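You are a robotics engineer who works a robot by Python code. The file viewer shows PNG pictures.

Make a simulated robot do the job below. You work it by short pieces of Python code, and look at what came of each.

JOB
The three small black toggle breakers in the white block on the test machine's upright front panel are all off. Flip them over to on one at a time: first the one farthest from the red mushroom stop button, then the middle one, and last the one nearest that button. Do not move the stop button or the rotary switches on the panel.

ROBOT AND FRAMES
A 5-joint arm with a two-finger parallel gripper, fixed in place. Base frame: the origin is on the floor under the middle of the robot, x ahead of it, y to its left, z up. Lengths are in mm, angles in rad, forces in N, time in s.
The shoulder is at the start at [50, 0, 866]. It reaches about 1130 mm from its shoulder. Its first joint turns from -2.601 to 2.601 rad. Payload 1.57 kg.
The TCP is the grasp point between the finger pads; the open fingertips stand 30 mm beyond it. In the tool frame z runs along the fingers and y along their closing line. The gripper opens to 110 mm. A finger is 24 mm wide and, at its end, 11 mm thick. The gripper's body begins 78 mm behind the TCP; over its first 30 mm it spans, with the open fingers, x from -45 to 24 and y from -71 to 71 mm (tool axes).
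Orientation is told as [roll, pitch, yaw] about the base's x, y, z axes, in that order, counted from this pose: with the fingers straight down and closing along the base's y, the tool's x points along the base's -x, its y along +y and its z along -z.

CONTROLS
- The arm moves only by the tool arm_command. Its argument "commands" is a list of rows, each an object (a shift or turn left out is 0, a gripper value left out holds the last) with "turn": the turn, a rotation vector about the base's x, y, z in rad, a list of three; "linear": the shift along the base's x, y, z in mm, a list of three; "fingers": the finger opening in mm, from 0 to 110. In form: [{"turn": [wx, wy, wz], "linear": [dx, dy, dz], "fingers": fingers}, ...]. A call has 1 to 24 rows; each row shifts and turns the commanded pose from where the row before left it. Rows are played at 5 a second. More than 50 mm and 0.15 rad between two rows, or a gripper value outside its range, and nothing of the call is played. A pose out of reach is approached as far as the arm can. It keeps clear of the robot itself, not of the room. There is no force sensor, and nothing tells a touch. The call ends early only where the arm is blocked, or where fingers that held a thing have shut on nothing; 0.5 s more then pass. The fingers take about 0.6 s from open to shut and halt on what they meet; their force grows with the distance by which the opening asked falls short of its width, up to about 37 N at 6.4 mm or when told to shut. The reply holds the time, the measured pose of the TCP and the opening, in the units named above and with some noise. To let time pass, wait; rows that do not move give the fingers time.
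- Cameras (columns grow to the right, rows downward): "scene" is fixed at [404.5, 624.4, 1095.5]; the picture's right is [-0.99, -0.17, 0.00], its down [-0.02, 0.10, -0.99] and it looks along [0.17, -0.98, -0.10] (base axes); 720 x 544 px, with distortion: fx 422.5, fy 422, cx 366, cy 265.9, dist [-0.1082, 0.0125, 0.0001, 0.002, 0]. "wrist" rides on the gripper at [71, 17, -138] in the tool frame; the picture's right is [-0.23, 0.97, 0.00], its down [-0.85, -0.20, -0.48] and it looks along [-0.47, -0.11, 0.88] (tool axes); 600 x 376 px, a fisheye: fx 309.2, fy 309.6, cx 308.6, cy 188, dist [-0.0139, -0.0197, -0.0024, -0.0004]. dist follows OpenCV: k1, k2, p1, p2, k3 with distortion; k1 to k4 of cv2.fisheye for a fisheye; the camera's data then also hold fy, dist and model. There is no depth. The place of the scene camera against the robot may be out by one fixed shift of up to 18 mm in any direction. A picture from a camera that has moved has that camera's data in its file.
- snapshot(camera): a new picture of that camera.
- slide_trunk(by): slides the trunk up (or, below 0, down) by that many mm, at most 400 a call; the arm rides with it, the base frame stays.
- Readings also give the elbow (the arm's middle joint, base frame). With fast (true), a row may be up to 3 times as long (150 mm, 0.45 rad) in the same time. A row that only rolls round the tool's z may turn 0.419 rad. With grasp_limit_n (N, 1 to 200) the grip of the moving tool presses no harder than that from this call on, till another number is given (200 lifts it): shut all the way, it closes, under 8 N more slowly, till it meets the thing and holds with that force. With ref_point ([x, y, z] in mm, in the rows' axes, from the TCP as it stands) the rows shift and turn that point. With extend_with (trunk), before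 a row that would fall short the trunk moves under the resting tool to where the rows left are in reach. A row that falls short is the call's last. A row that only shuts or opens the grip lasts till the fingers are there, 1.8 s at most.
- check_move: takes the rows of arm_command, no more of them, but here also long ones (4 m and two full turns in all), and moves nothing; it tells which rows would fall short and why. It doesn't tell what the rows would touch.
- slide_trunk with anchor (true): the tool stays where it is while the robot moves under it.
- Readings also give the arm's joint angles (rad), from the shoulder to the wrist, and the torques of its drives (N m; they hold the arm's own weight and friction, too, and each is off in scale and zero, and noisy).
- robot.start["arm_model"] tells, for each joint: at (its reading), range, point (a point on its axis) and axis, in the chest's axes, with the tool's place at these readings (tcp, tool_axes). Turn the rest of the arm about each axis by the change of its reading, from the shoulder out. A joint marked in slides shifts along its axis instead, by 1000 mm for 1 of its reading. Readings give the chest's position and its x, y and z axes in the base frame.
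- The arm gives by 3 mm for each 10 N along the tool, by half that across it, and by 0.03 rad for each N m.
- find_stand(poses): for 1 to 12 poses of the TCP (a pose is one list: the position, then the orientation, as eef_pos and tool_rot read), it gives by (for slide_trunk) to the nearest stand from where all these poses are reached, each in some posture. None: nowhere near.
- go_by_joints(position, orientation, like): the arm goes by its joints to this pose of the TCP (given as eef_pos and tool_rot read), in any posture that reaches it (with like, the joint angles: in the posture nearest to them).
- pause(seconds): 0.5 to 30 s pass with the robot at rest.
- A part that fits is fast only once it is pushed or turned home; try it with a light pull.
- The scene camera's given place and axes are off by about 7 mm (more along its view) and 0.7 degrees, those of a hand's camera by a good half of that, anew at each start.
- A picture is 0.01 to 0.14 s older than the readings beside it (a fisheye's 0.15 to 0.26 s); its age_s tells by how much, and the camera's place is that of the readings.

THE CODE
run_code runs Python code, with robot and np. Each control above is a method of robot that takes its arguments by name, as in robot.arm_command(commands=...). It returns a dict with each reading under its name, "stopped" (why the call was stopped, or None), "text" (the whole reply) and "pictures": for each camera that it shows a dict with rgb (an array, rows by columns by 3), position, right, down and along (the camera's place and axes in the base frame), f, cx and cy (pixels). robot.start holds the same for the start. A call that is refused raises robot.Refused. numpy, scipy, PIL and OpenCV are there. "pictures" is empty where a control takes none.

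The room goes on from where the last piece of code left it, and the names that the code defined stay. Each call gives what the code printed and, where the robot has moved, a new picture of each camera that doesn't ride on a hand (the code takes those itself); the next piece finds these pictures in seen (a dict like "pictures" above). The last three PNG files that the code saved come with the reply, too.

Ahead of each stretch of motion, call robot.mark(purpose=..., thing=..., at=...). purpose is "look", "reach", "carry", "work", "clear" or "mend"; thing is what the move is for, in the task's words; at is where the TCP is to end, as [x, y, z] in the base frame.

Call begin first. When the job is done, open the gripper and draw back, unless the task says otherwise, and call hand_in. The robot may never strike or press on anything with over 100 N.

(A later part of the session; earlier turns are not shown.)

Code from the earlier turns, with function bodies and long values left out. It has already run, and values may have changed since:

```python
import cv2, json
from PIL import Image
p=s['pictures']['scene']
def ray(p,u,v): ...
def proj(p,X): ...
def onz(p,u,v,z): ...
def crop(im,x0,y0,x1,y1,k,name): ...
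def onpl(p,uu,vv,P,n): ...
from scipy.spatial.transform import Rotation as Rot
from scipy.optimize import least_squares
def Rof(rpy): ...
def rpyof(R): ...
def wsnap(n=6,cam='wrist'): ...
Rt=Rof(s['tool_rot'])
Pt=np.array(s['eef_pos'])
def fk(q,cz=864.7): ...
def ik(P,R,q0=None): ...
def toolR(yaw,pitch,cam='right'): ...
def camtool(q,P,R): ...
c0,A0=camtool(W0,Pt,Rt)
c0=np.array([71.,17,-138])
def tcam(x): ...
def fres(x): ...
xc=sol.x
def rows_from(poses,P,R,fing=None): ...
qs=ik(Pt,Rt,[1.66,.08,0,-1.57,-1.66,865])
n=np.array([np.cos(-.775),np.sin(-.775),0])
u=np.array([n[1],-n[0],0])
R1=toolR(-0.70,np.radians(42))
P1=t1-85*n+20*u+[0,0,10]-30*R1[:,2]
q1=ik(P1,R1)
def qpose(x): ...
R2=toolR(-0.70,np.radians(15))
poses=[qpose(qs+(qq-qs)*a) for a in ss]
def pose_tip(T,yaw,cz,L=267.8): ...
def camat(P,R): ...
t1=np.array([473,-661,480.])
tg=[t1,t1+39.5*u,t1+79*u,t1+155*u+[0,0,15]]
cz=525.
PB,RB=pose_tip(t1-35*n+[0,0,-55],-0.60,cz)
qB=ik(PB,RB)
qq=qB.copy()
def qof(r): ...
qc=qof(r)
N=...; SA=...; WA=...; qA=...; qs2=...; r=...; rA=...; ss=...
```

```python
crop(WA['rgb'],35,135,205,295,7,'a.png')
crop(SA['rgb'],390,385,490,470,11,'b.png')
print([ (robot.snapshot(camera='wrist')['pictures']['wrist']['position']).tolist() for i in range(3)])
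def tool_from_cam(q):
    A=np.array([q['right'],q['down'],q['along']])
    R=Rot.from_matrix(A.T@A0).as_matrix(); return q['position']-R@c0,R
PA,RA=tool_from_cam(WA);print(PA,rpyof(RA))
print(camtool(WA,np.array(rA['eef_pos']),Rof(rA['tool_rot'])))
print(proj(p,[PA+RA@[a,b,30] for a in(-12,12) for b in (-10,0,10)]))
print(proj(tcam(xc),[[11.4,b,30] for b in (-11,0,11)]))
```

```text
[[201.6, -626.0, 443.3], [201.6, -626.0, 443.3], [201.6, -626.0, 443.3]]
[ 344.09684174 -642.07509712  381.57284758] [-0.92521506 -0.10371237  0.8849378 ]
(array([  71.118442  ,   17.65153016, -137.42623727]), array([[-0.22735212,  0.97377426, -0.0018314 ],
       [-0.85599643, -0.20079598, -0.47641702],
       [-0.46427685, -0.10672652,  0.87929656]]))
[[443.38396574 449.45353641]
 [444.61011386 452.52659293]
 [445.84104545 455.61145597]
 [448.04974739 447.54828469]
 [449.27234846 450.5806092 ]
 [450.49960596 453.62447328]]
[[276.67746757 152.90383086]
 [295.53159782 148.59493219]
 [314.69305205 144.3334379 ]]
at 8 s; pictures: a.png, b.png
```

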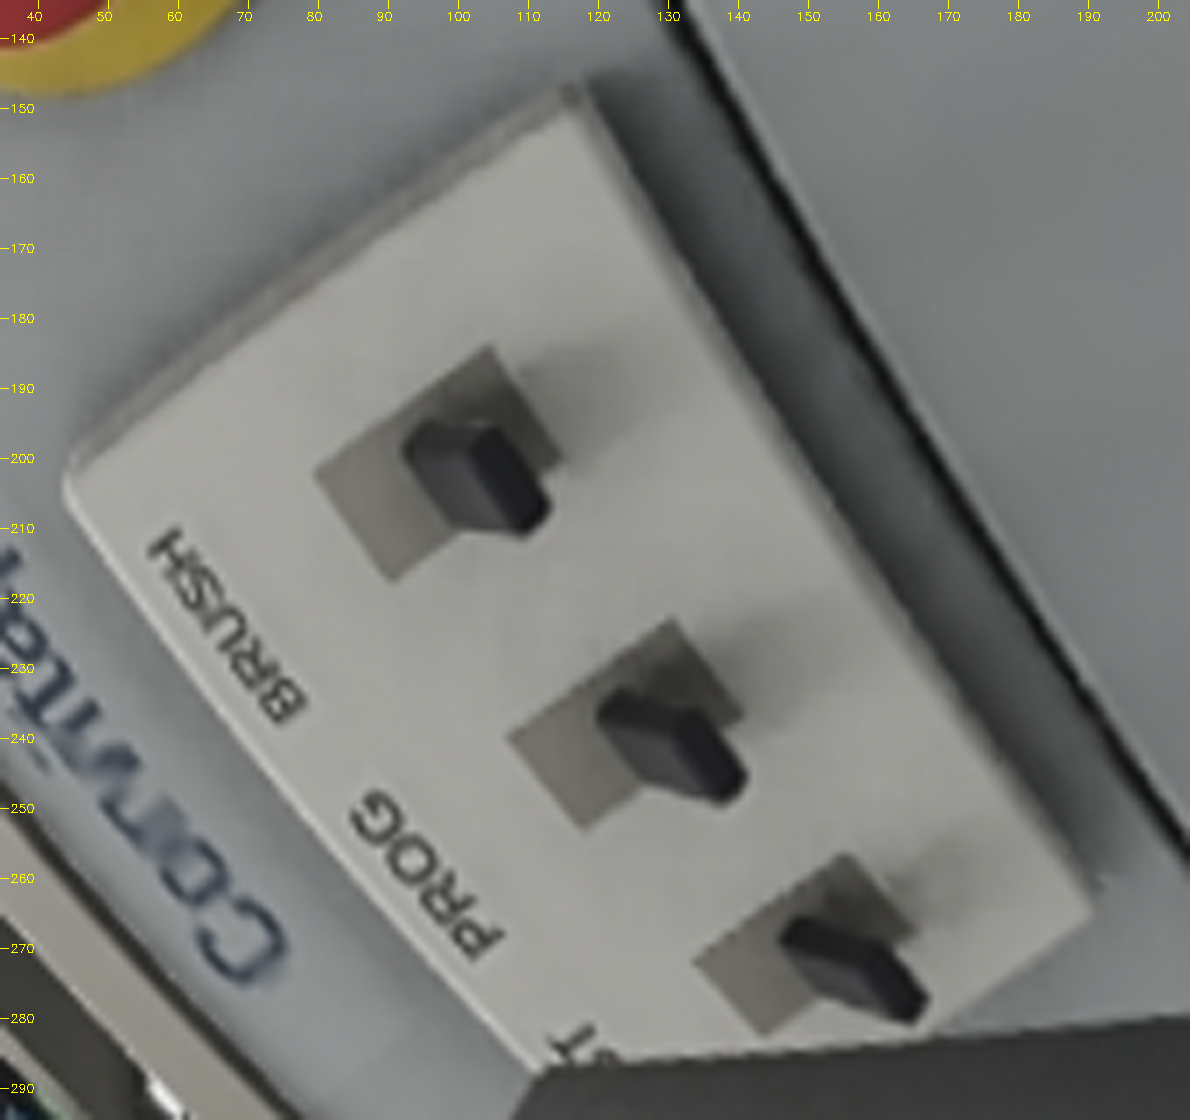

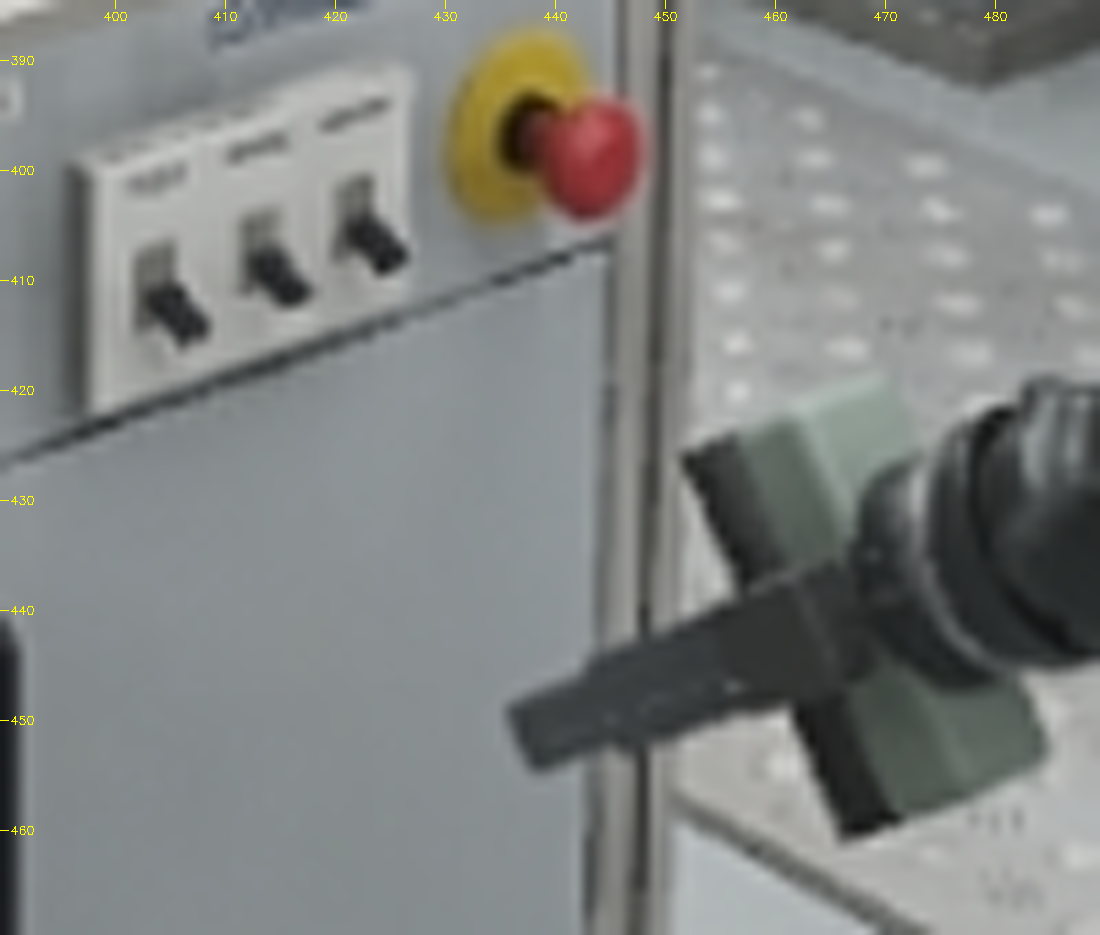

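```python
def tri(rs):
    A=sum(np.eye(3)-np.outer(d,d) for o,d in rs);b=sum((np.eye(3)-np.outer(d,d))@o for o,d in rs)
    X=np.linalg.solve(A,b);return X,[round(float(np.linalg.norm(np.cross(X-o,d))),1) for o,d in rs]
def wc(q):
    c=camat(*tool_from_cam(q));c['rgb']=q['rgb'];return c
CA=wc(WA)
def loc(X): return np.array([(X-t1)@u,(X-t1)@n,X[2]]).round(1)
for nm,a,b in [('t1',(162,275.5),(407.2,414.6)),('t2',(136,244),(416.5,411.2)),('t3',(107.5,204),(425.2,408.2)),('s1 tl',(143.5,282.5),(401.8,407.8)),('s3 tr',(79.3,202),(423.3,400.2)),('bl',(190,265),(398,422)),('tr',(44,204),(427,391.5)),('stop',(33,112),(444,399.5))]:
    X,e=tri([ray(CA,*a),ray(p,b[0]+7.7,b[1]+.6)]);print(nm,X.round(1),loc(X),e)
```

```text
t1 [ 469.6 -665.8  476.9] [  5.8   0.9 476.9] [0.4, 0.4]
t2 [ 441.1 -693.5  477.3] [ 45.5  -0.  477.3] [0.9, 0.9]
t3 [ 413.4 -722.4  476.7] [8.560e+01 3.000e-01 4.767e+02] [0.7, 0.7]
s1 tl [ 487.5 -672.4  497.4] [ -2.   18.3 497.4] [0.9, 0.9]
s3 tr [ 420.2 -740.5  497.8] [ 93.8  17.9 497.8] [0.3, 0.3]
bl [ 498.4 -662.2  451.7] [-16.9  19.  451.7] [0.5, 0.5]
tr [ 408.6 -752.5  524.6] [110.4  18.1 524.6] [0.4, 0.4]
stop [ 349.7 -779.4  488.4] [170.9  -5.2 488.4] [1.0, 1.0]
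at 8 s; pictures: none, as the robot has not moved
```

```python
def L2W(a,b,z): 
    X=t1+a*u+b*n;X=X.copy();X[2]=z;return X
CZ=qA[5]
def qtip(a,b,z,yaw=-0.62,q0=None):
    T=L2W(a,b,z)
    def f(x):
        P,R=qpose(np.r_[x,CZ]);return np.r_[P+30*R[:,2]-T,200*(np.arctan2(R[1,2],R[0,2])-yaw),200*R[2,0]]
    return np.r_[least_squares(f,qB[:5]).x,CZ]
qcur=qA.copy()
def go(qlist,fing=0):
    global qcur
    rows=rows_from([qpose(q) for q in qlist],*qpose(qcur),fing)
    ck=robot.check_move(commands=rows)['text']
    if not ck.startswith('every'): print('NOT MOVED',ck);return None
    r=robot.arm_command(commands=rows);qcur=qlist[-1].copy()
    print(r['text'],r['stopped'])
    P,R=qpose(qcur);print('cmd tip',loc(P+30*R[:,2]),'meas tip',loc(np.array(r['eef_pos'])+30*Rof(r['tool_rot'])[:,2]))
    return r
qB2=qtip(5.7,-14,446);print(qB2,qtip(85.6,8,482),qtip(5.7,8,482))
robot.mark(purpose='reach',thing='toggle breaker farthest from the red stop button',at=[float(a) for a in qpose(qB2)[0].round()])
N=9;ss=[(1-np.cos(np.pi*(i+1)/N))/2 for i in range(N)]
r=go([qcur+(qB2-qcur)*a for a in ss])
WB=wsnap(8);SB=wsnap(8,'scene');CB=wc(WB)
P,R=tool_from_cam(WB);print(loc(P+30*R[:,2]))
crop(WB['rgb'],0,0,600,376,2,'w.png');crop(WB['rgb'],140,0,340,200,6,'a.png');crop(SB['rgb'],380,380,470,450,12,'b.png')
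```

```text
[ 1.19339643e+00  2.49290621e-02  1.04768453e+00 -6.40675851e-01
 -2.70845153e+00  5.25899906e+02] [ 1.30930200e+00  7.42669232e-02  1.31475607e+00 -7.05674510e-01
 -2.94483870e+00  5.25899906e+02] [ 1.18572637e+00  3.78276404e-02  1.26964881e+00 -5.86823910e-01
 -2.88843529e+00  5.25899906e+02]
time_s: 10.1
eef_pos: [435.2, -639.3, 454.5]
tool_rot: [-1.27, 0.001, 0.953]
width: 0.0
joint angles: [1.196, 0.0, 0.0, 0.024, 1.054, -0.642, -2.714]
joint torques: [0.4, -0.06, 0.04, -0.22, 0.68, 0.6, -0.05]
elbow: [214.3, -414.4, 527.6]
joints allow a turn about the tool's z of: [5.585, -0.175]
trunk travel left (down, up): [-21.0, 949.0]
chest position: [0.2, 0.1, 524.7]
chest axes: [[1.0, 0.0001, 0.0], [-0.0001, 1.0, 0.0], [0.0, 0.0, 1.0]] None
cmd tip [  5.7 -14.  446. ] meas tip [  6.5 -13.9 445.6]
[  6.7 -15.7 446.1]
at 10 s; pictures: scene, w.png, a.png, b.png
```

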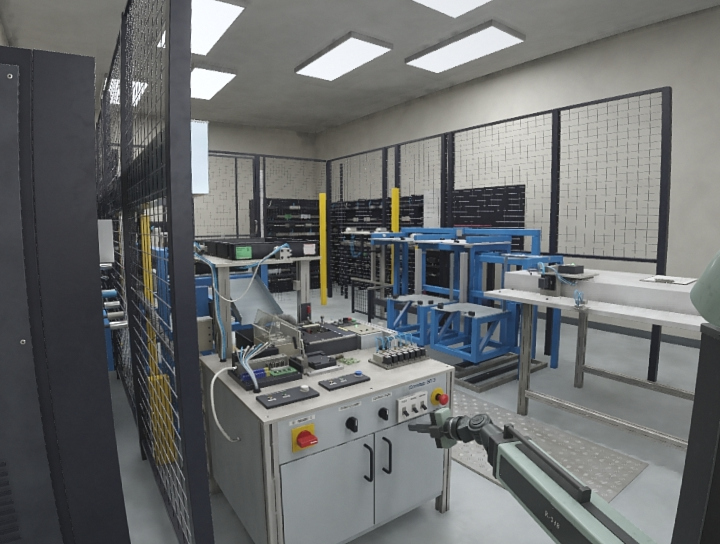

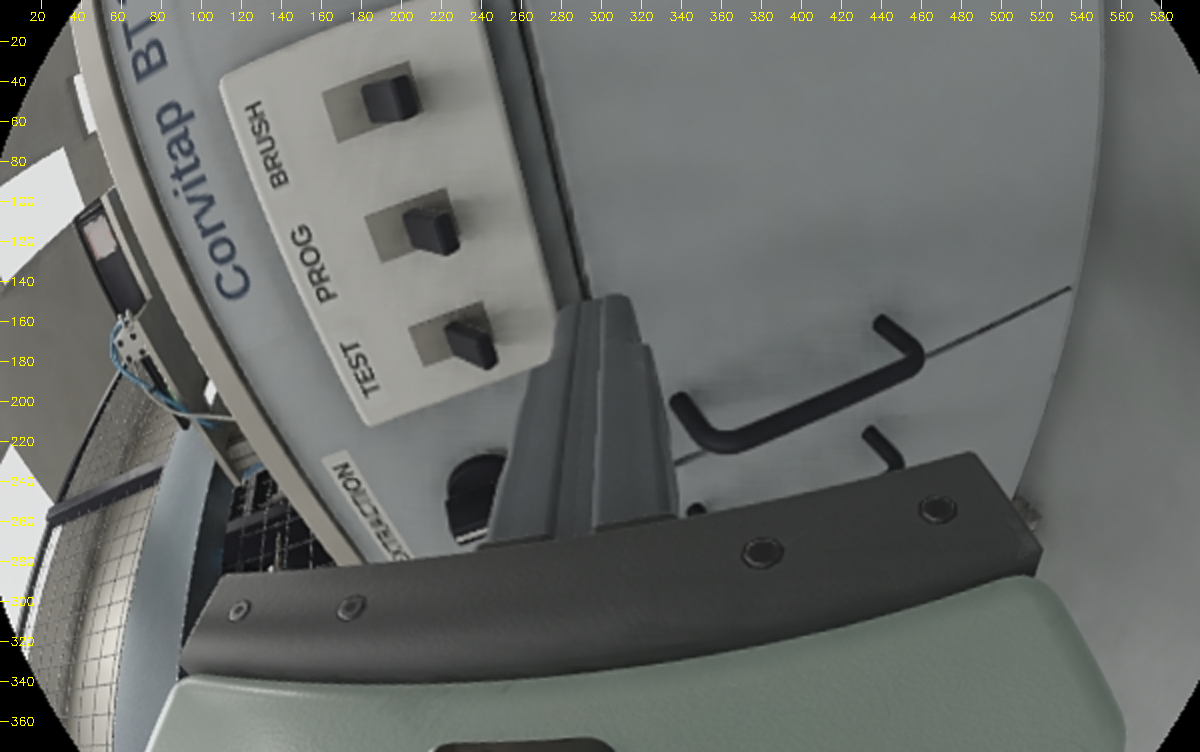

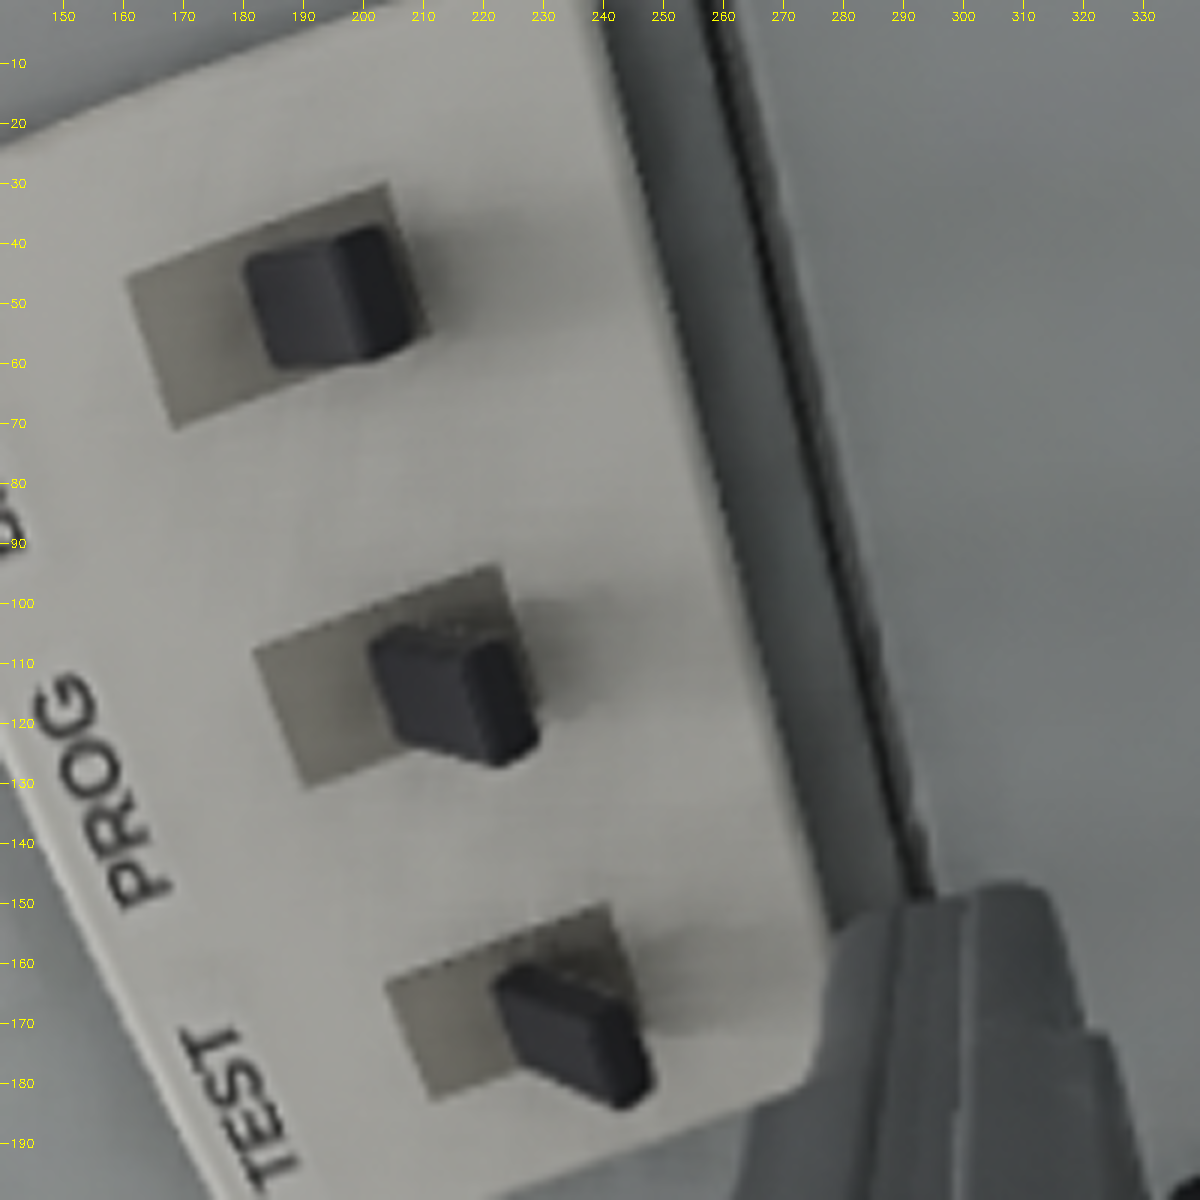

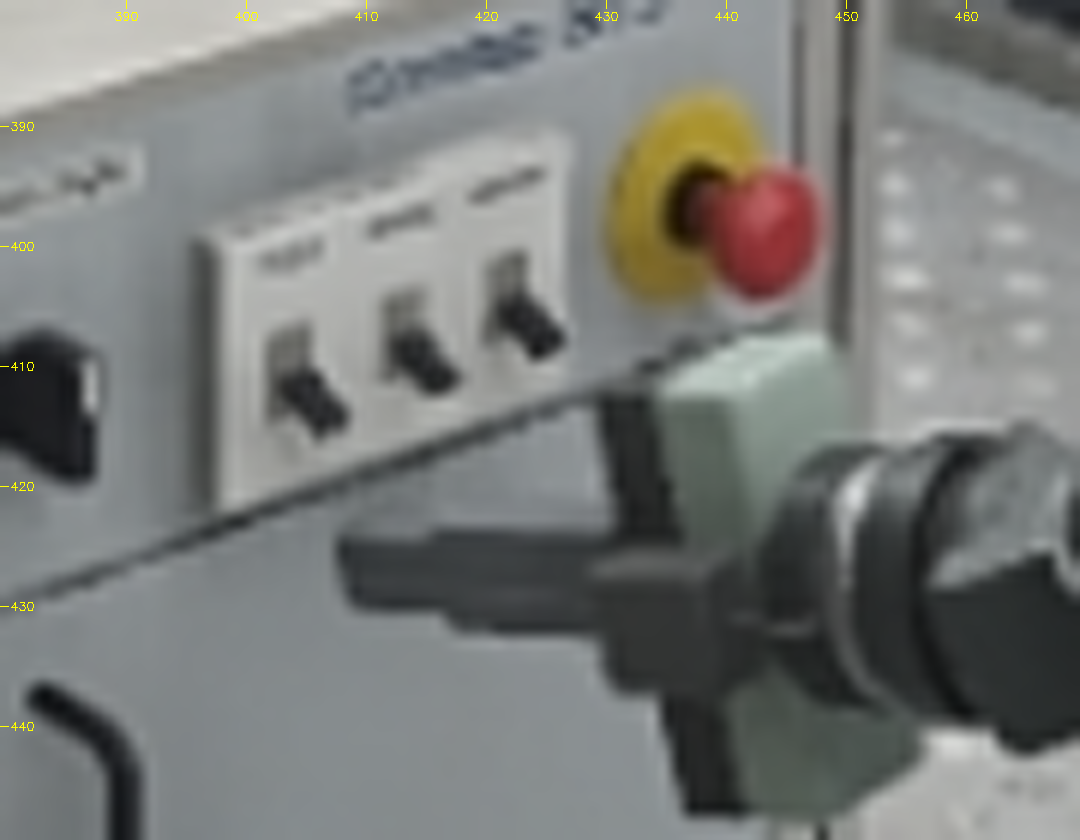

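```python
pairs=[('s3 tr',(79.3,202),(160.2,45.6)),('s3 tl',(90.5,218),(168.5,71.3)),('s3 br',(104.5,183.8),(203.8,29.6)),('s3 bl',(115.3,200.3),(211.3,55)),
('s2 tr',(106.7,239.8),(181.5,108)),('s2 tl',(118,253.5),(190.3,131.2)),('s2 br',(130.5,222.8),(222.5,93.3)),('s2 bl',(141,237.2),(230,116.5)),
('s1 tr',(133.3,271.9),(203.4,163.6)),('s1 tl',(143.5,282.7),(211.5,183.3)),('s1 br',(155.3,256.2),(240.8,149.8)),
('tr',(43.5,204),(109,39)),
('t1',(162.5,275),(243.3,174.7)),('t2',(136.3,243.5),(223.3,116.6)),('t3',(107.5,203.3),(202.5,48.3))]
for nm,a,b in pairs:
    X,e=tri([ray(CA,*a),ray(CB,*b)]);print(nm,loc(X),e, loc(onpl(CB,*b,L2W(0,18.3 if nm[0]=='s' or nm=='tr' else 0.4,0),n)))
print(proj(p,[P+R@[a,b,30] for a in(-12,) for b in (-10,0,10)]))
```

```text
s3 tr [ 92.   26.  501.3] [1.2, 1.2] [ 92.9  18.3 501.3]
s3 tl [ 74.7  27.6 501.7] [1.1, 1.1] [ 76.5  18.3 501.3]
s3 br [ 92.   25.2 474.2] [1.0, 1.0] [ 92.9  18.3 475.1]
s3 bl [ 75.4  25.  474.1] [1.0, 1.0] [ 76.9  18.3 475. ]
s2 tr [ 48.5  31.  502.4] [0.9, 0.9] [ 52.4  18.3 501.3]
s2 tl [ 30.9  31.8 502.5] [1.0, 1.0] [ 36.4  18.3 501.4]
s2 br [ 48.8  29.7 474.7] [0.6, 0.6] [ 52.3  18.3 475.2]
s2 bl [ 32.5  28.3 474.6] [0.7, 0.7] [ 36.6  18.3 475.1]
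s1 tr [  2.9  36.2 503.6] [0.5, 0.5] [ 12.1  18.3 501.4]
s1 tl [-18.3  42.3 504.8] [0.4, 0.4] [ -3.9  18.3 501.6]
s1 br [  5.5  31.6 475.1] [0.2, 0.2] [ 12.3  18.3 475.2]
tr [109.5  25.7 529.7] [1.5, 1.5] [109.6  18.3 528.9]
t1 [ -5.2  16.2 478.9] [0.4, 0.4] [4.600e+00 4.000e-01 4.787e+02]
t2 [ 40.6   9.3 478.3] [0.7, 0.7] [4.430e+01 4.000e-01 4.786e+02]
t3 [ 83.1   8.3 477.9] [0.8, 0.8] [8.440e+01 4.000e-01 4.783e+02]
[[415.34315465 424.24792141]
 [416.01882912 427.32410373]
 [416.6941963  430.39923378]]
at 10 s; pictures: none, as the robot has not moved
```

```python
def camx(x,P,R):
    q=tcam(x);q['position']=P+R@q['position']
    for k in['right','down','along']: q[k]=R@q[k]
    return q
def meanpose(r,W):
    P1,R1=tool_from_cam(W);P2,R2=np.array(r['eef_pos']),Rof(r['tool_rot'])
    j=r['joint angles'];P3,R3=fk(j,524.9)
    print(P1.round(1),P2,P3.round(1),rpyof(R1).round(4),rpyof(R2).round(4),rpyof(R3).round(4))
    return (P1+P2+P3)/3,Rot.from_matrix([R1,R2,R3]).mean().as_matrix()
rB=r
mA=meanpose(rA,WA);mB=meanpose(rB,WB)
def mpt(m,nm):
    u0,n0,z0,ang,sp,sw,sh,ln,lz=m
    i=int(nm[1])-2
    if nm[0]=='s': a,b,z=i*sp+(sw/2 if nm[4]=='r' else -sw/2),0,(sh/2 if nm[3]=='t' else -sh/2)
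    else: a,b,z=i*sp,-ln,-lz
    return L2W(u0+a*np.cos(ang)-b*np.sin(ang),n0+a*np.sin(ang)+b*np.cos(ang),z0+z)
views=[(mA,{nm:a for nm,a,b in pairs if nm!='tr'},(436.9,451.9)),(mB,{nm:b for nm,a,b in pairs if nm!='tr'},(407.9,427.1))]
sobs={'t1':(407.2,414.6),'t2':(416.5,411.2),'t3':(425.2,408.2),'s1 tl':(401.8,407.5),'s3 tr':(423.3,400.2),'s1 tr':(405.4,406.3),'s2 tr':(414.5,403.2),'s2 tl':(411.3,404.2)}
def bres(x):
    c=x[:7];m=x[7:16];so=x[16:19];res=list(fres(c))
    res+=list((proj(tcam(c),[[12+c[6],0,30]])[0]-[295.8,149.3])/0.7)
    ps=dict(p);ps['position']=p['position']+so[2]*p['along']
    for k,((P,R),ob,ft) in enumerate(views):
        d=x[19+6*k:25+6*k];P=P+d[:3];R=Rot.from_rotvec(d[3:]).as_matrix()@R
        q=camx(c,P,R)
        res+=list(((proj(q,[mpt(m,nm) for nm in ob])-np.array(list(ob.values())))/0.5).ravel())
        res+=list(d[:3]/0.7)+list(d[3:]/0.002)
        if ft: res+=list((proj(ps,[P+R@[-12,0,30]])[0]-so[:2]-ft)/0.4)
    res+=list(((proj(ps,[mpt(m,nm) for nm in sobs])-so[:2]-np.array(list(sobs.values())))/0.5).ravel())
    res+=[so[2]/12,m[3]/0.03]
    return np.array(res)
x0=np.r_[xc,45,18,488,0,40,16,26,18,9,7.7,.6,0,np.zeros(12)]
sb=least_squares(bres,x0,x_scale='jac')
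sd=np.sqrt(np.diag(np.linalg.inv(sb.jac.T@sb.jac)))
np.set_printoptions(suppress=True,linewidth=150)
print(sb.x.round(3));print(sd.round(3));print(sb.fun.round(1))
P=mB[0]+sb.x[25:28];print(loc(P+30*mB[1][:,2]))
```

```text
[ 344.1 -642.1  381.6] [ 344.3 -642.   383. ] [ 344.5 -641.8  383.3] [-0.9252 -0.1037  0.8849] [-0.929 -0.105  0.886] [-0.9284 -0.1031  0.886 ]
[ 433.8 -638.2  455. ] [ 435.2 -639.3  454.5] [ 434.3 -638.4  454.6] [-1.2681e+00  1.2000e-03  9.5280e-01] [-1.27e+00  1.00e-03  9.53e-01] [-1.2703e+00 -4.0000e-04  9.5100e-01]
[  0.119   3.      5.887  -0.003  -0.009  -0.003  -0.698  45.232  17.118 487.342  -0.01   39.912  16.003  25.869  17.498   9.518   7.708   0.116
  -1.197  -0.073   0.297   0.618  -0.001  -0.      0.      0.074  -0.301  -0.617   0.001   0.      0.   ]
[0.526 0.49  0.684 0.003 0.003 0.002 0.17  0.731 1.212 0.641 0.009 0.269 0.186 0.215 0.461 0.175 0.549 1.037 8.871 0.597 0.551 0.541 0.002 0.002
 0.002 0.6   0.552 0.54  0.002 0.002 0.002]
[ 0.8 -0.5  0.3  0.1 -0.8  0.   0.4  1.1  0.1 -0.9 -0.4  0.4  0.   0.7  1.5 -0.4 -1.3 -0.4 -1.4 -0.1 -0.6 -0.1  0.7 -0.3  0.4 -0.1  0.2 -0.6 -0.1
  0.4  0.5 -0.5  0.   0.4  0.2 -0.2 -0.6  0.3 -0.1 -0.   0.6  0.7 -0.4 -0.2  0.2 -0.5 -1.5  0.2  0.3 -0.1  0.4  0.9 -0.7 -0.   0.1 -0.2 -0.2  0.1
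 -0.   0.  -0.5  0.3  0.1 -0.1  1.1  0.1 -0.3  0.2 -0.1  0.  -0.5 -0.   0.7 -0.1 -0.5  0.4 -0.6  0.   0.1  0.4  0.9  0.  -0.2 -0.9 -0.5  0.1 -0.4
 -0.9  0.3  0.2  0.   0.4  0.3 -0.1  0.7 -0.4  1.1 -0.1  0.8  0.  -0.6  0.2 -0.5  0.3 -0.7  0.3 -0.6 -0.5 -0.2 -0.1 -0.3]
[  6.7 -14.7 445.2]
at 10 s; pictures: none, as the robot has not moved
```

```python
xc=sb.x[:7].copy()
US=[5.0,45.0,85.0]
def at(q): return [float(a) for a in qpose(q)[0].round()]
names=['toggle breaker farthest from the red stop button','middle toggle breaker','toggle breaker nearest the red stop button']
path=[qtip(5.5,-9,448),qtip(5.2,-1,451),qtip(5,5,454),qtip(5,7,456)]
robot.mark(purpose='reach',thing=names[0],at=at(path[-1]))
r=go(path)
WC=wsnap(4)
crop(WC['rgb'],190,70,360,220,6,'a.png')
if r is not None and r['stopped'] is None:
    path=[qtip(5,7,z) for z in (459.5,464,468.5,472.5,475.5,477)]
    robot.mark(purpose='work',thing=names[0],at=at(path[-1]))
    r=go(path)
    WD=wsnap(4);SD=wsnap(6,'scene')
    crop(WD['rgb'],190,70,360,220,6,'w.png');crop(SD['rgb'],380,380,470,450,12,'b.png')
```

```text
time_s: 11.4
eef_pos: [448.9, -654.8, 463.9]
tool_rot: [-1.309, 0.0, 0.952]
width: 0.0
joint angles: [1.183, 0.0, 0.0, 0.042, 1.107, -0.616, -2.754]
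joint torques: [-0.38, -0.05, 0.1, -0.11, 0.7, 0.55, -0.05]
elbow: [227.0, -427.7, 526.5]
joints allow a turn about the tool's z of: [5.76, -0.175]
trunk travel left (down, up): [-21.0, 949.0]
chest position: [0.2, 0.1, 524.7]
chest axes: [[1.0, 0.0001, 0.0], [-0.0001, 1.0, 0.0], [0.0, 0.0, 1.0]] None
cmd tip [  5.   7. 456.] meas tip [  7.9   7.1 456.1]
time_s: 12.9
eef_pos: [449.3, -653.5, 481.0]
tool_rot: [-1.39, 0.001, 0.95]
width: 0.0
joint angles: [1.187, 0.0, 0.0, 0.038, 1.243, -0.592, -2.868]
joint torques: [0.35, -0.03, 0.08, 0.23, 0.72, 0.25, -0.07]
elbow: [220.7, -424.9, 524.5]
joints allow a turn about the tool's z of: [5.76, 0.0]
trunk travel left (down, up): [-21.0, 949.0]
chest position: [0.2, 0.1, 524.7]
chest axes: [[1.0, 0.0001, 0.0], [-0.0001, 1.0, 0.0], [0.0, 0.0, 1.0]] None
cmd tip [  5.   7. 477.] meas tip [  6.7   7.  475.6]
at 13 s; pictures: scene, a.png, w.png, b.png
```

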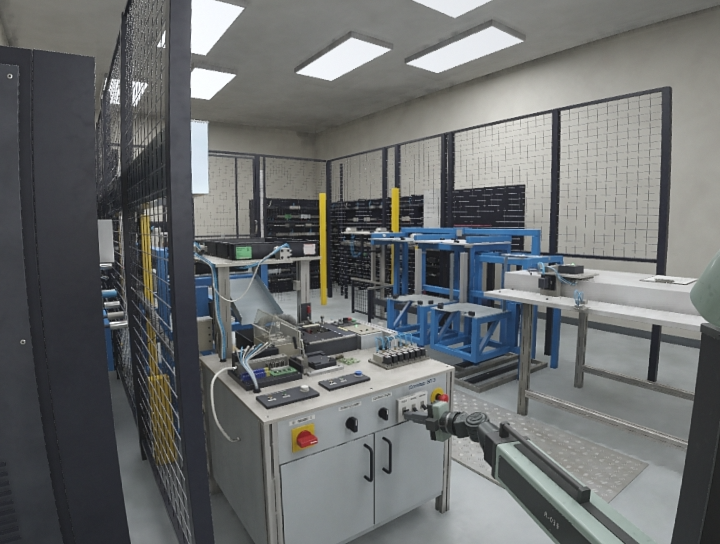

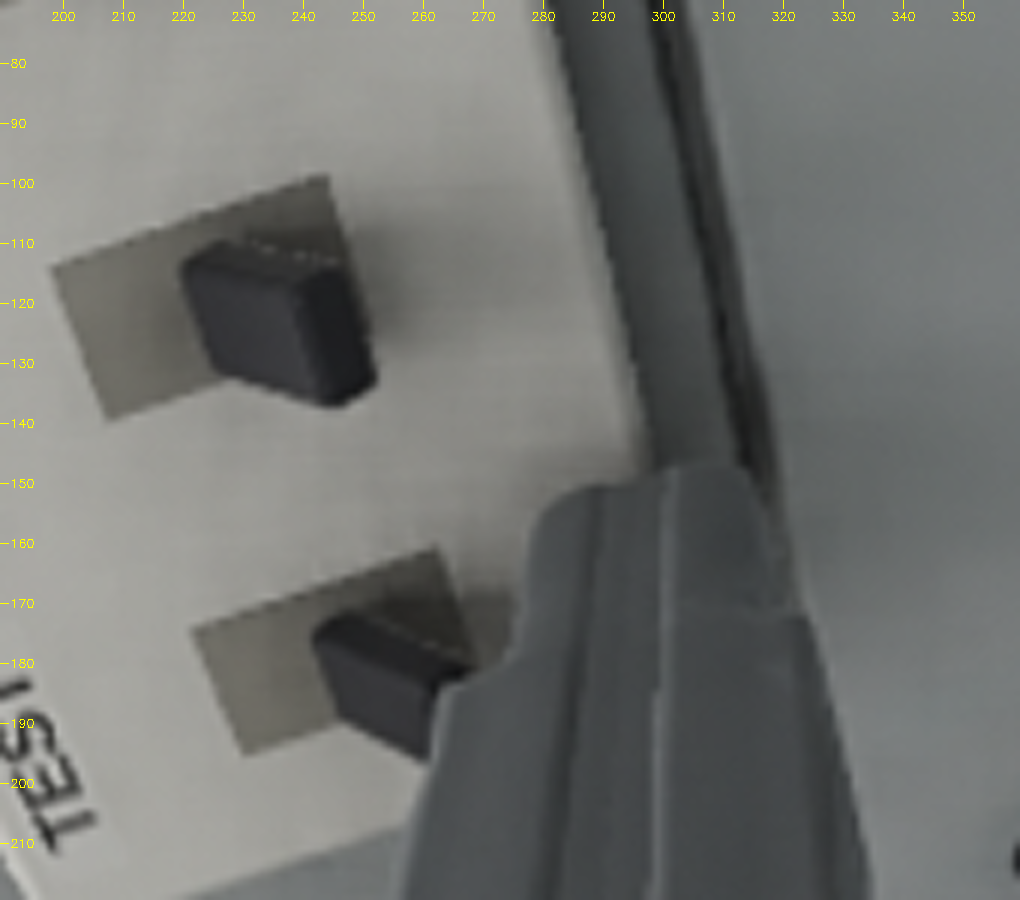

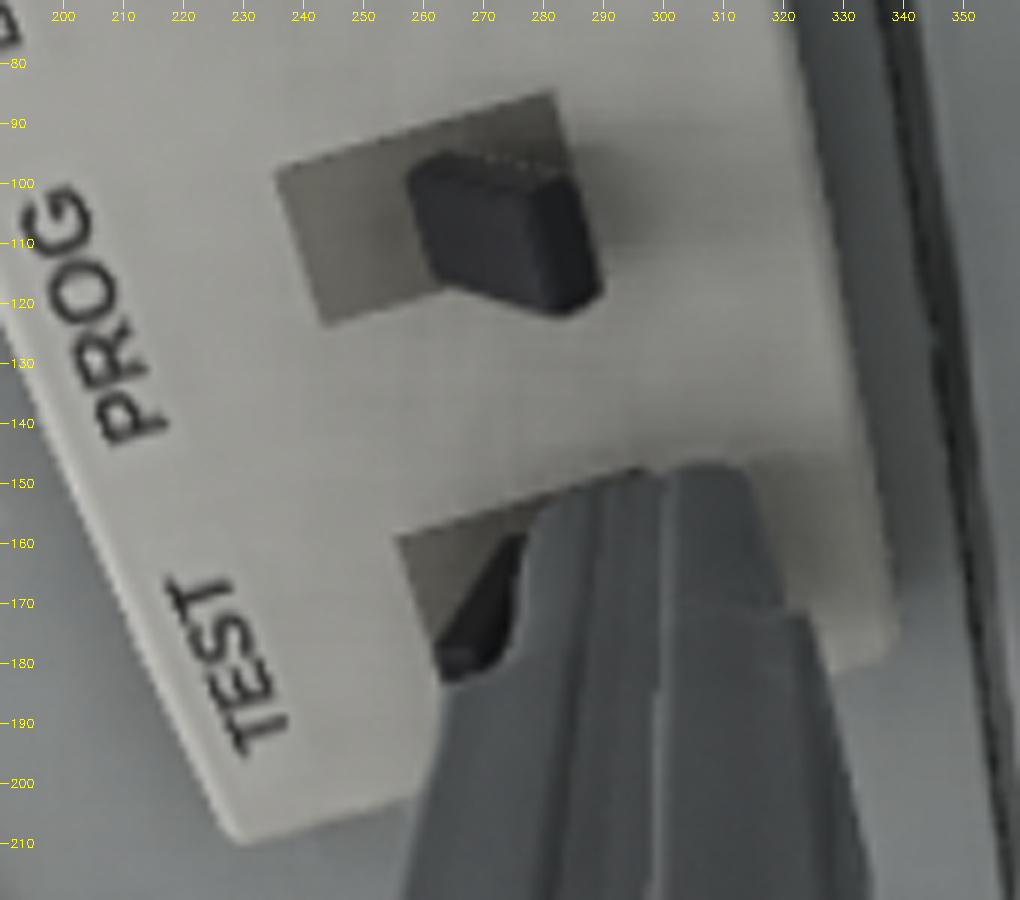

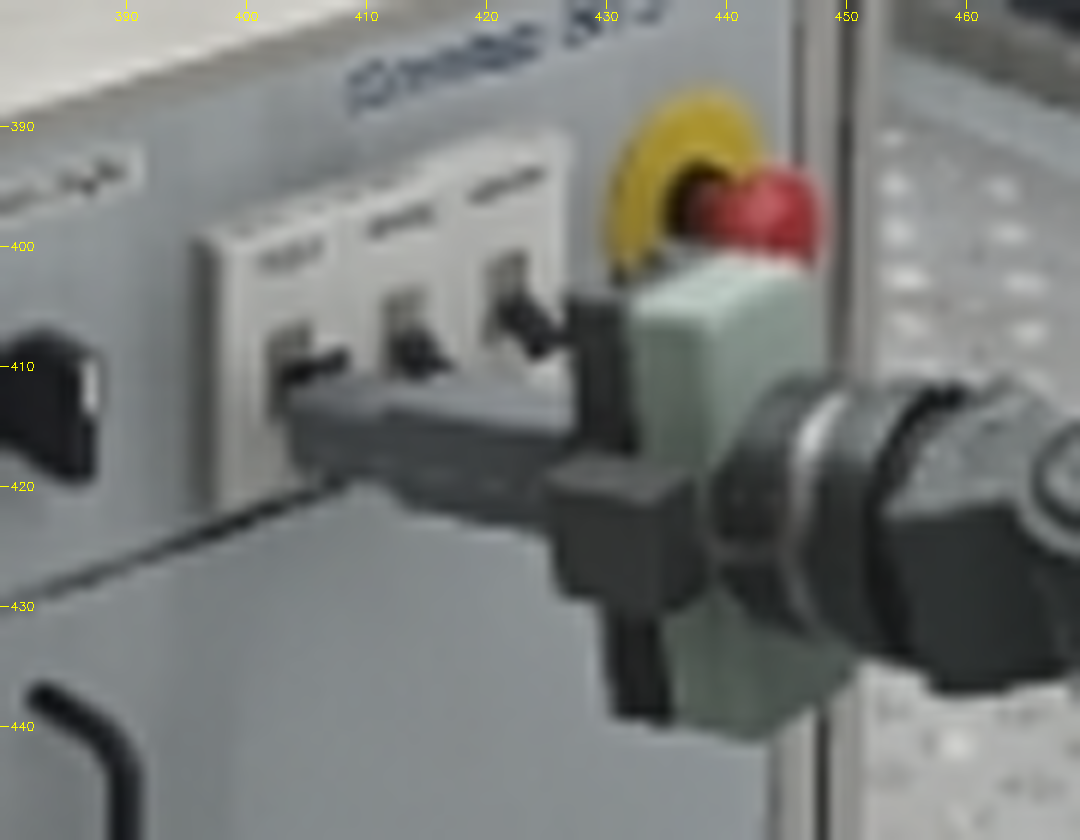

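```python
def across(u0,u1):
    return [qtip(u0+f*(u1-u0),b,z) for f,b,z in[(0.02,6.5,473),(0.11,5.5,464),(0.3,5,456.5),(0.6,5,454),(0.87,6.3,454.5),(1,7,456)]]
path=across(5,44)
robot.mark(purpose='reach',thing=names[1],at=at(path[-1]))
r=go(path)
WE=wsnap(4);SE=wsnap(6,'scene')
crop(WE['rgb'],170,70,360,270,5,'w.png');crop(SE['rgb'],380,380,470,450,12,'b.png')
print([qtip(84,7,z).round(3) for z in (456,477)])
```

```text
time_s: 14.5
eef_pos: [422.8, -682.2, 464.1]
tool_rot: [-1.312, 0.003, 0.953]
width: 0.0
joint angles: [1.244, 0.0, 0.0, 0.059, 1.143, -0.672, -2.801]
joint torques: [0.29, 0.01, 0.07, -0.16, 0.75, 0.34, -0.06]
elbow: [202.9, -453.9, 525.9]
joints allow a turn about the tool's z of: [5.76, -0.175]
trunk travel left (down, up): [-21.0, 949.0]
chest position: [0.2, 0.1, 524.7]
chest axes: [[1.0, 0.0001, 0.0], [-0.0001, 1.0, 0.0], [0.0, 0.0, 1.0]] None
cmd tip [ 44.   7. 456.] meas tip [ 45.8   7.6 456.4]
[array([  1.302,   0.077,   1.165,  -0.724,  -2.83 , 525.9  ]), array([  1.307,   0.073,   1.285,  -0.707,  -2.922, 525.9  ])]
at 14 s; pictures: scene, w.png, b.png
```

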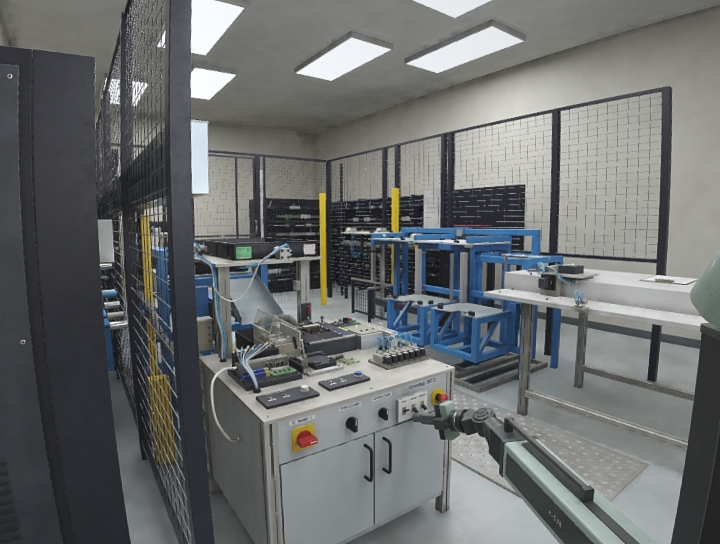

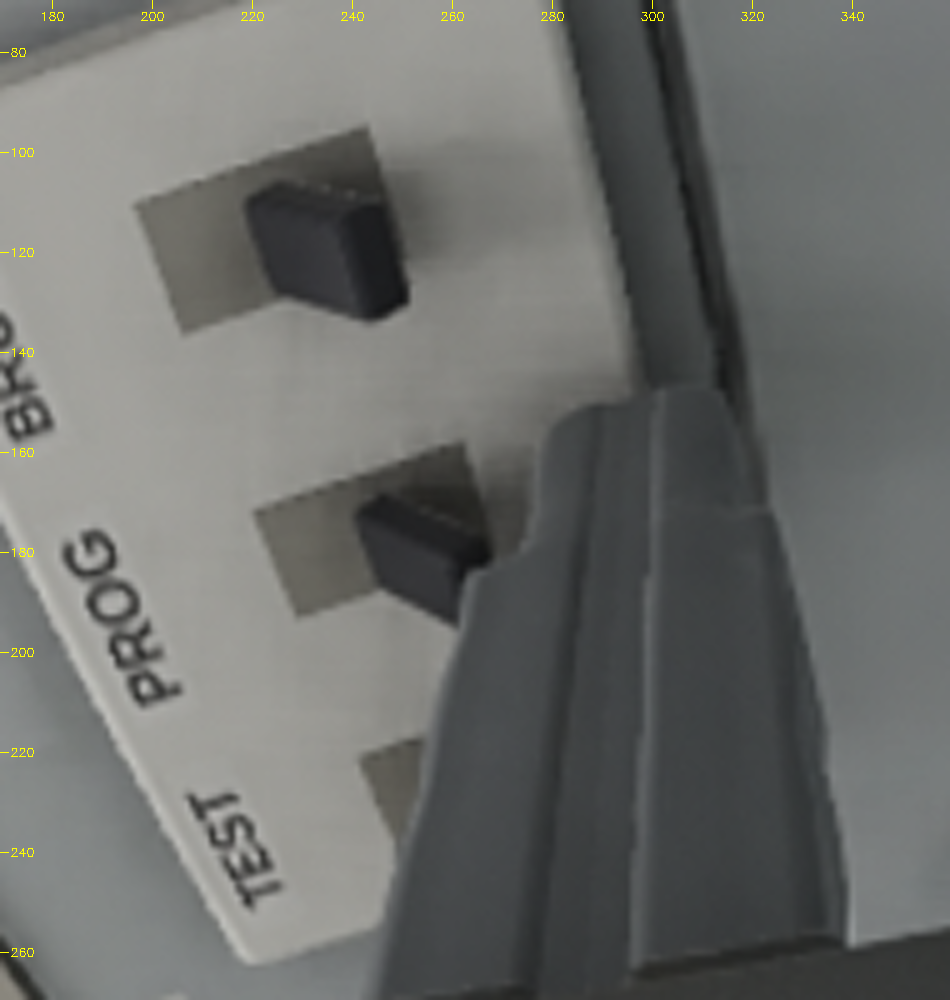

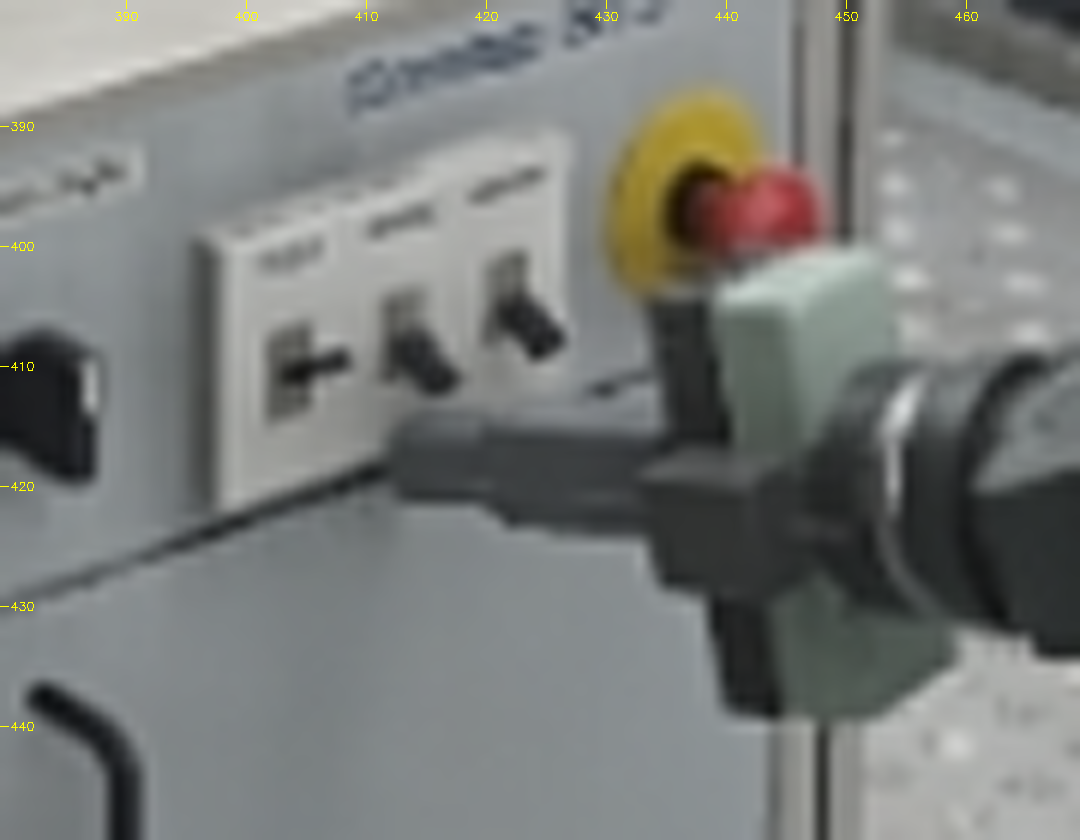

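```python
path=[qtip(44,7,z) for z in (459.5,464,468.5,472.5,475.5,477)]
robot.mark(purpose='work',thing=names[1],at=at(path[-1]))
r=go(path)
WF=wsnap(4);SF=wsnap(6,'scene')
crop(WF['rgb'],0,0,600,376,2,'w.png');crop(SF['rgb'],380,380,470,450,12,'b.png')
```

```text
time_s: 16.0
eef_pos: [422.0, -680.8, 482.4]
tool_rot: [-1.39, 0.003, 0.949]
width: 0.0
joint angles: [1.248, 0.0, 0.0, 0.054, 1.269, -0.649, -2.901]
joint torques: [0.76, -0.03, 0.04, 0.52, 0.92, 0.5, 0.02]
elbow: [199.3, -450.1, 524.8]
joints allow a turn about the tool's z of: [5.76, 0.0]
trunk travel left (down, up): [-21.0, 949.0]
chest position: [0.2, 0.0, 524.7]
chest axes: [[1.0, 0.0001, 0.0], [-0.0001, 1.0, 0.0001], [0.0, -0.0001, 1.0]] None
cmd tip [ 44.   7. 477.] meas tip [ 45.3   6.6 477. ]
at 16 s; pictures: scene, w.png, b.png
```

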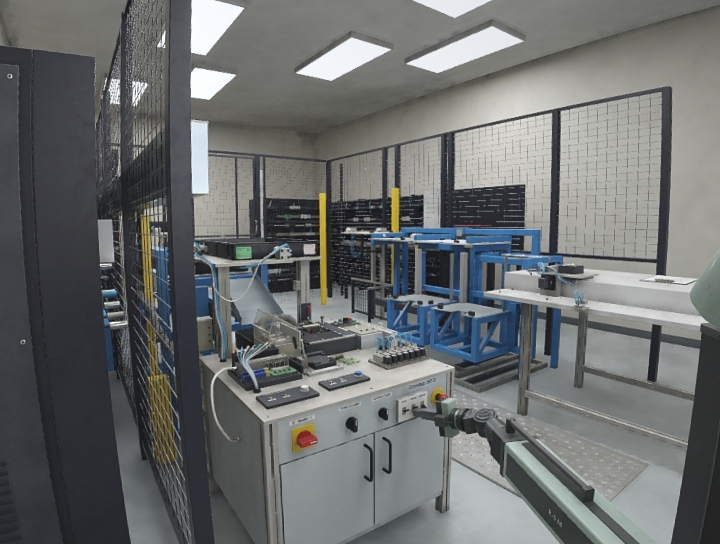

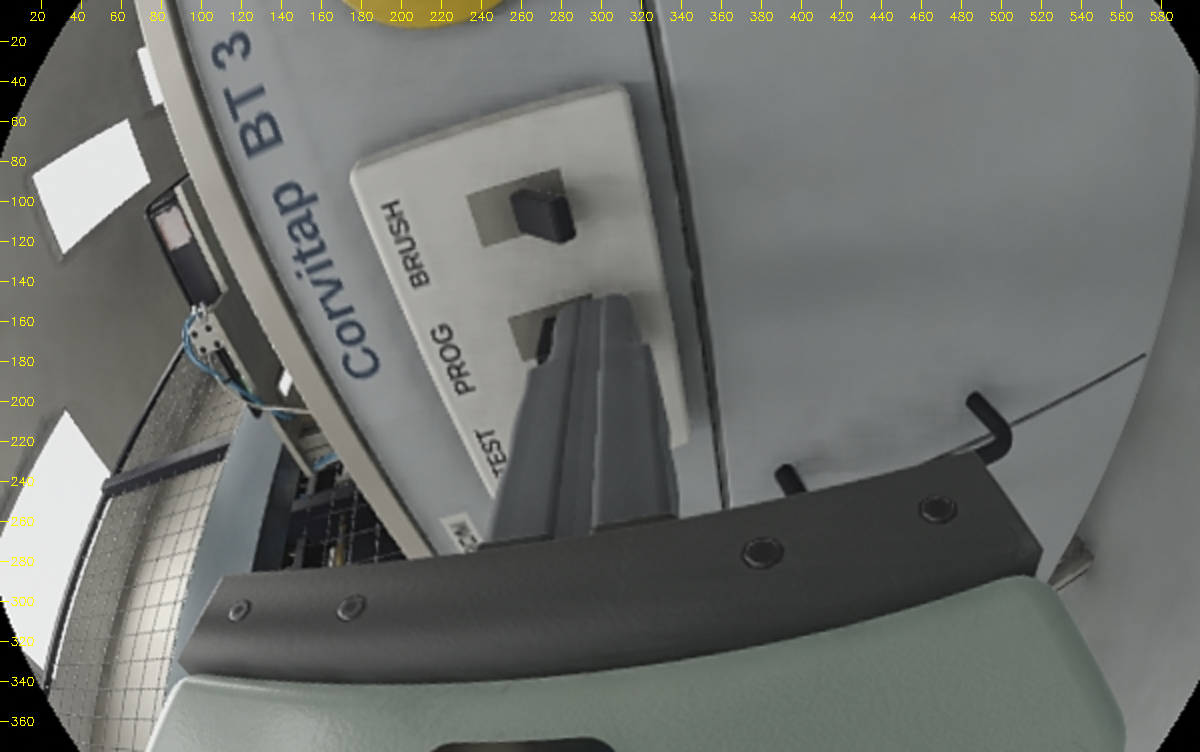

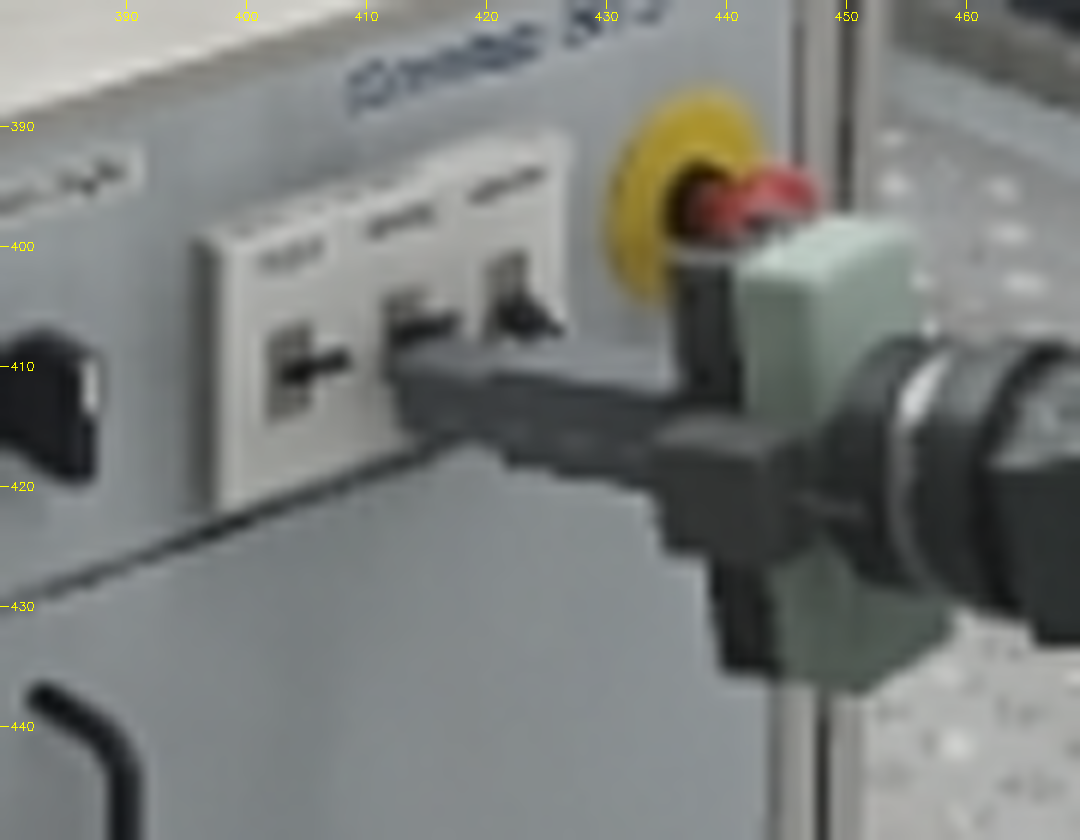

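```python
def overlay(W,i,name,box=(220,120,330,210),k=9,angs=(0,14,28.5)):
    q=wc(W);x0,y0,x1,y1=box
    im=np.clip(W['rgb'][y0:y1,x0:x1]*1.5,0,255).astype(np.uint8)
    c=cv2.resize(im,None,fx=k,fy=k,interpolation=cv2.INTER_CUBIC).copy()
    def pl(Xs,col):
        U=((proj(q,Xs)-[x0,y0]+.5)*k).astype(np.int32);cv2.polylines(c,[U],False,col,1)
    u0=45.2+39.9*(i-1);n0=17.1-0.4*(i-1)
    pl([L2W(u0+a,n0,487.3+b) for a,b in[(8,13),(-8,13),(-8,-13),(8,-13),(8,13)]],(0,255,0))
    for ang,col in zip(angs,[(255,0,0),(255,255,0),(0,255,255)]):
        a=np.radians(ang)
        pl([L2W(u0+6,n0-l*np.cos(a)+t*np.sin(a),487.3+l*np.sin(a)+t*np.cos(a)) for l,t in[(0,3),(20,3),(20,-3)]],col)
    Image.fromarray(c).save(name)
overlay(WD,0,'a.png');overlay(WF,1,'w.png')
crop(SF['rgb'],396,396,432,422,28,'b.png')
```

```text
at 16 s; pictures: a.png, w.png, b.png
```

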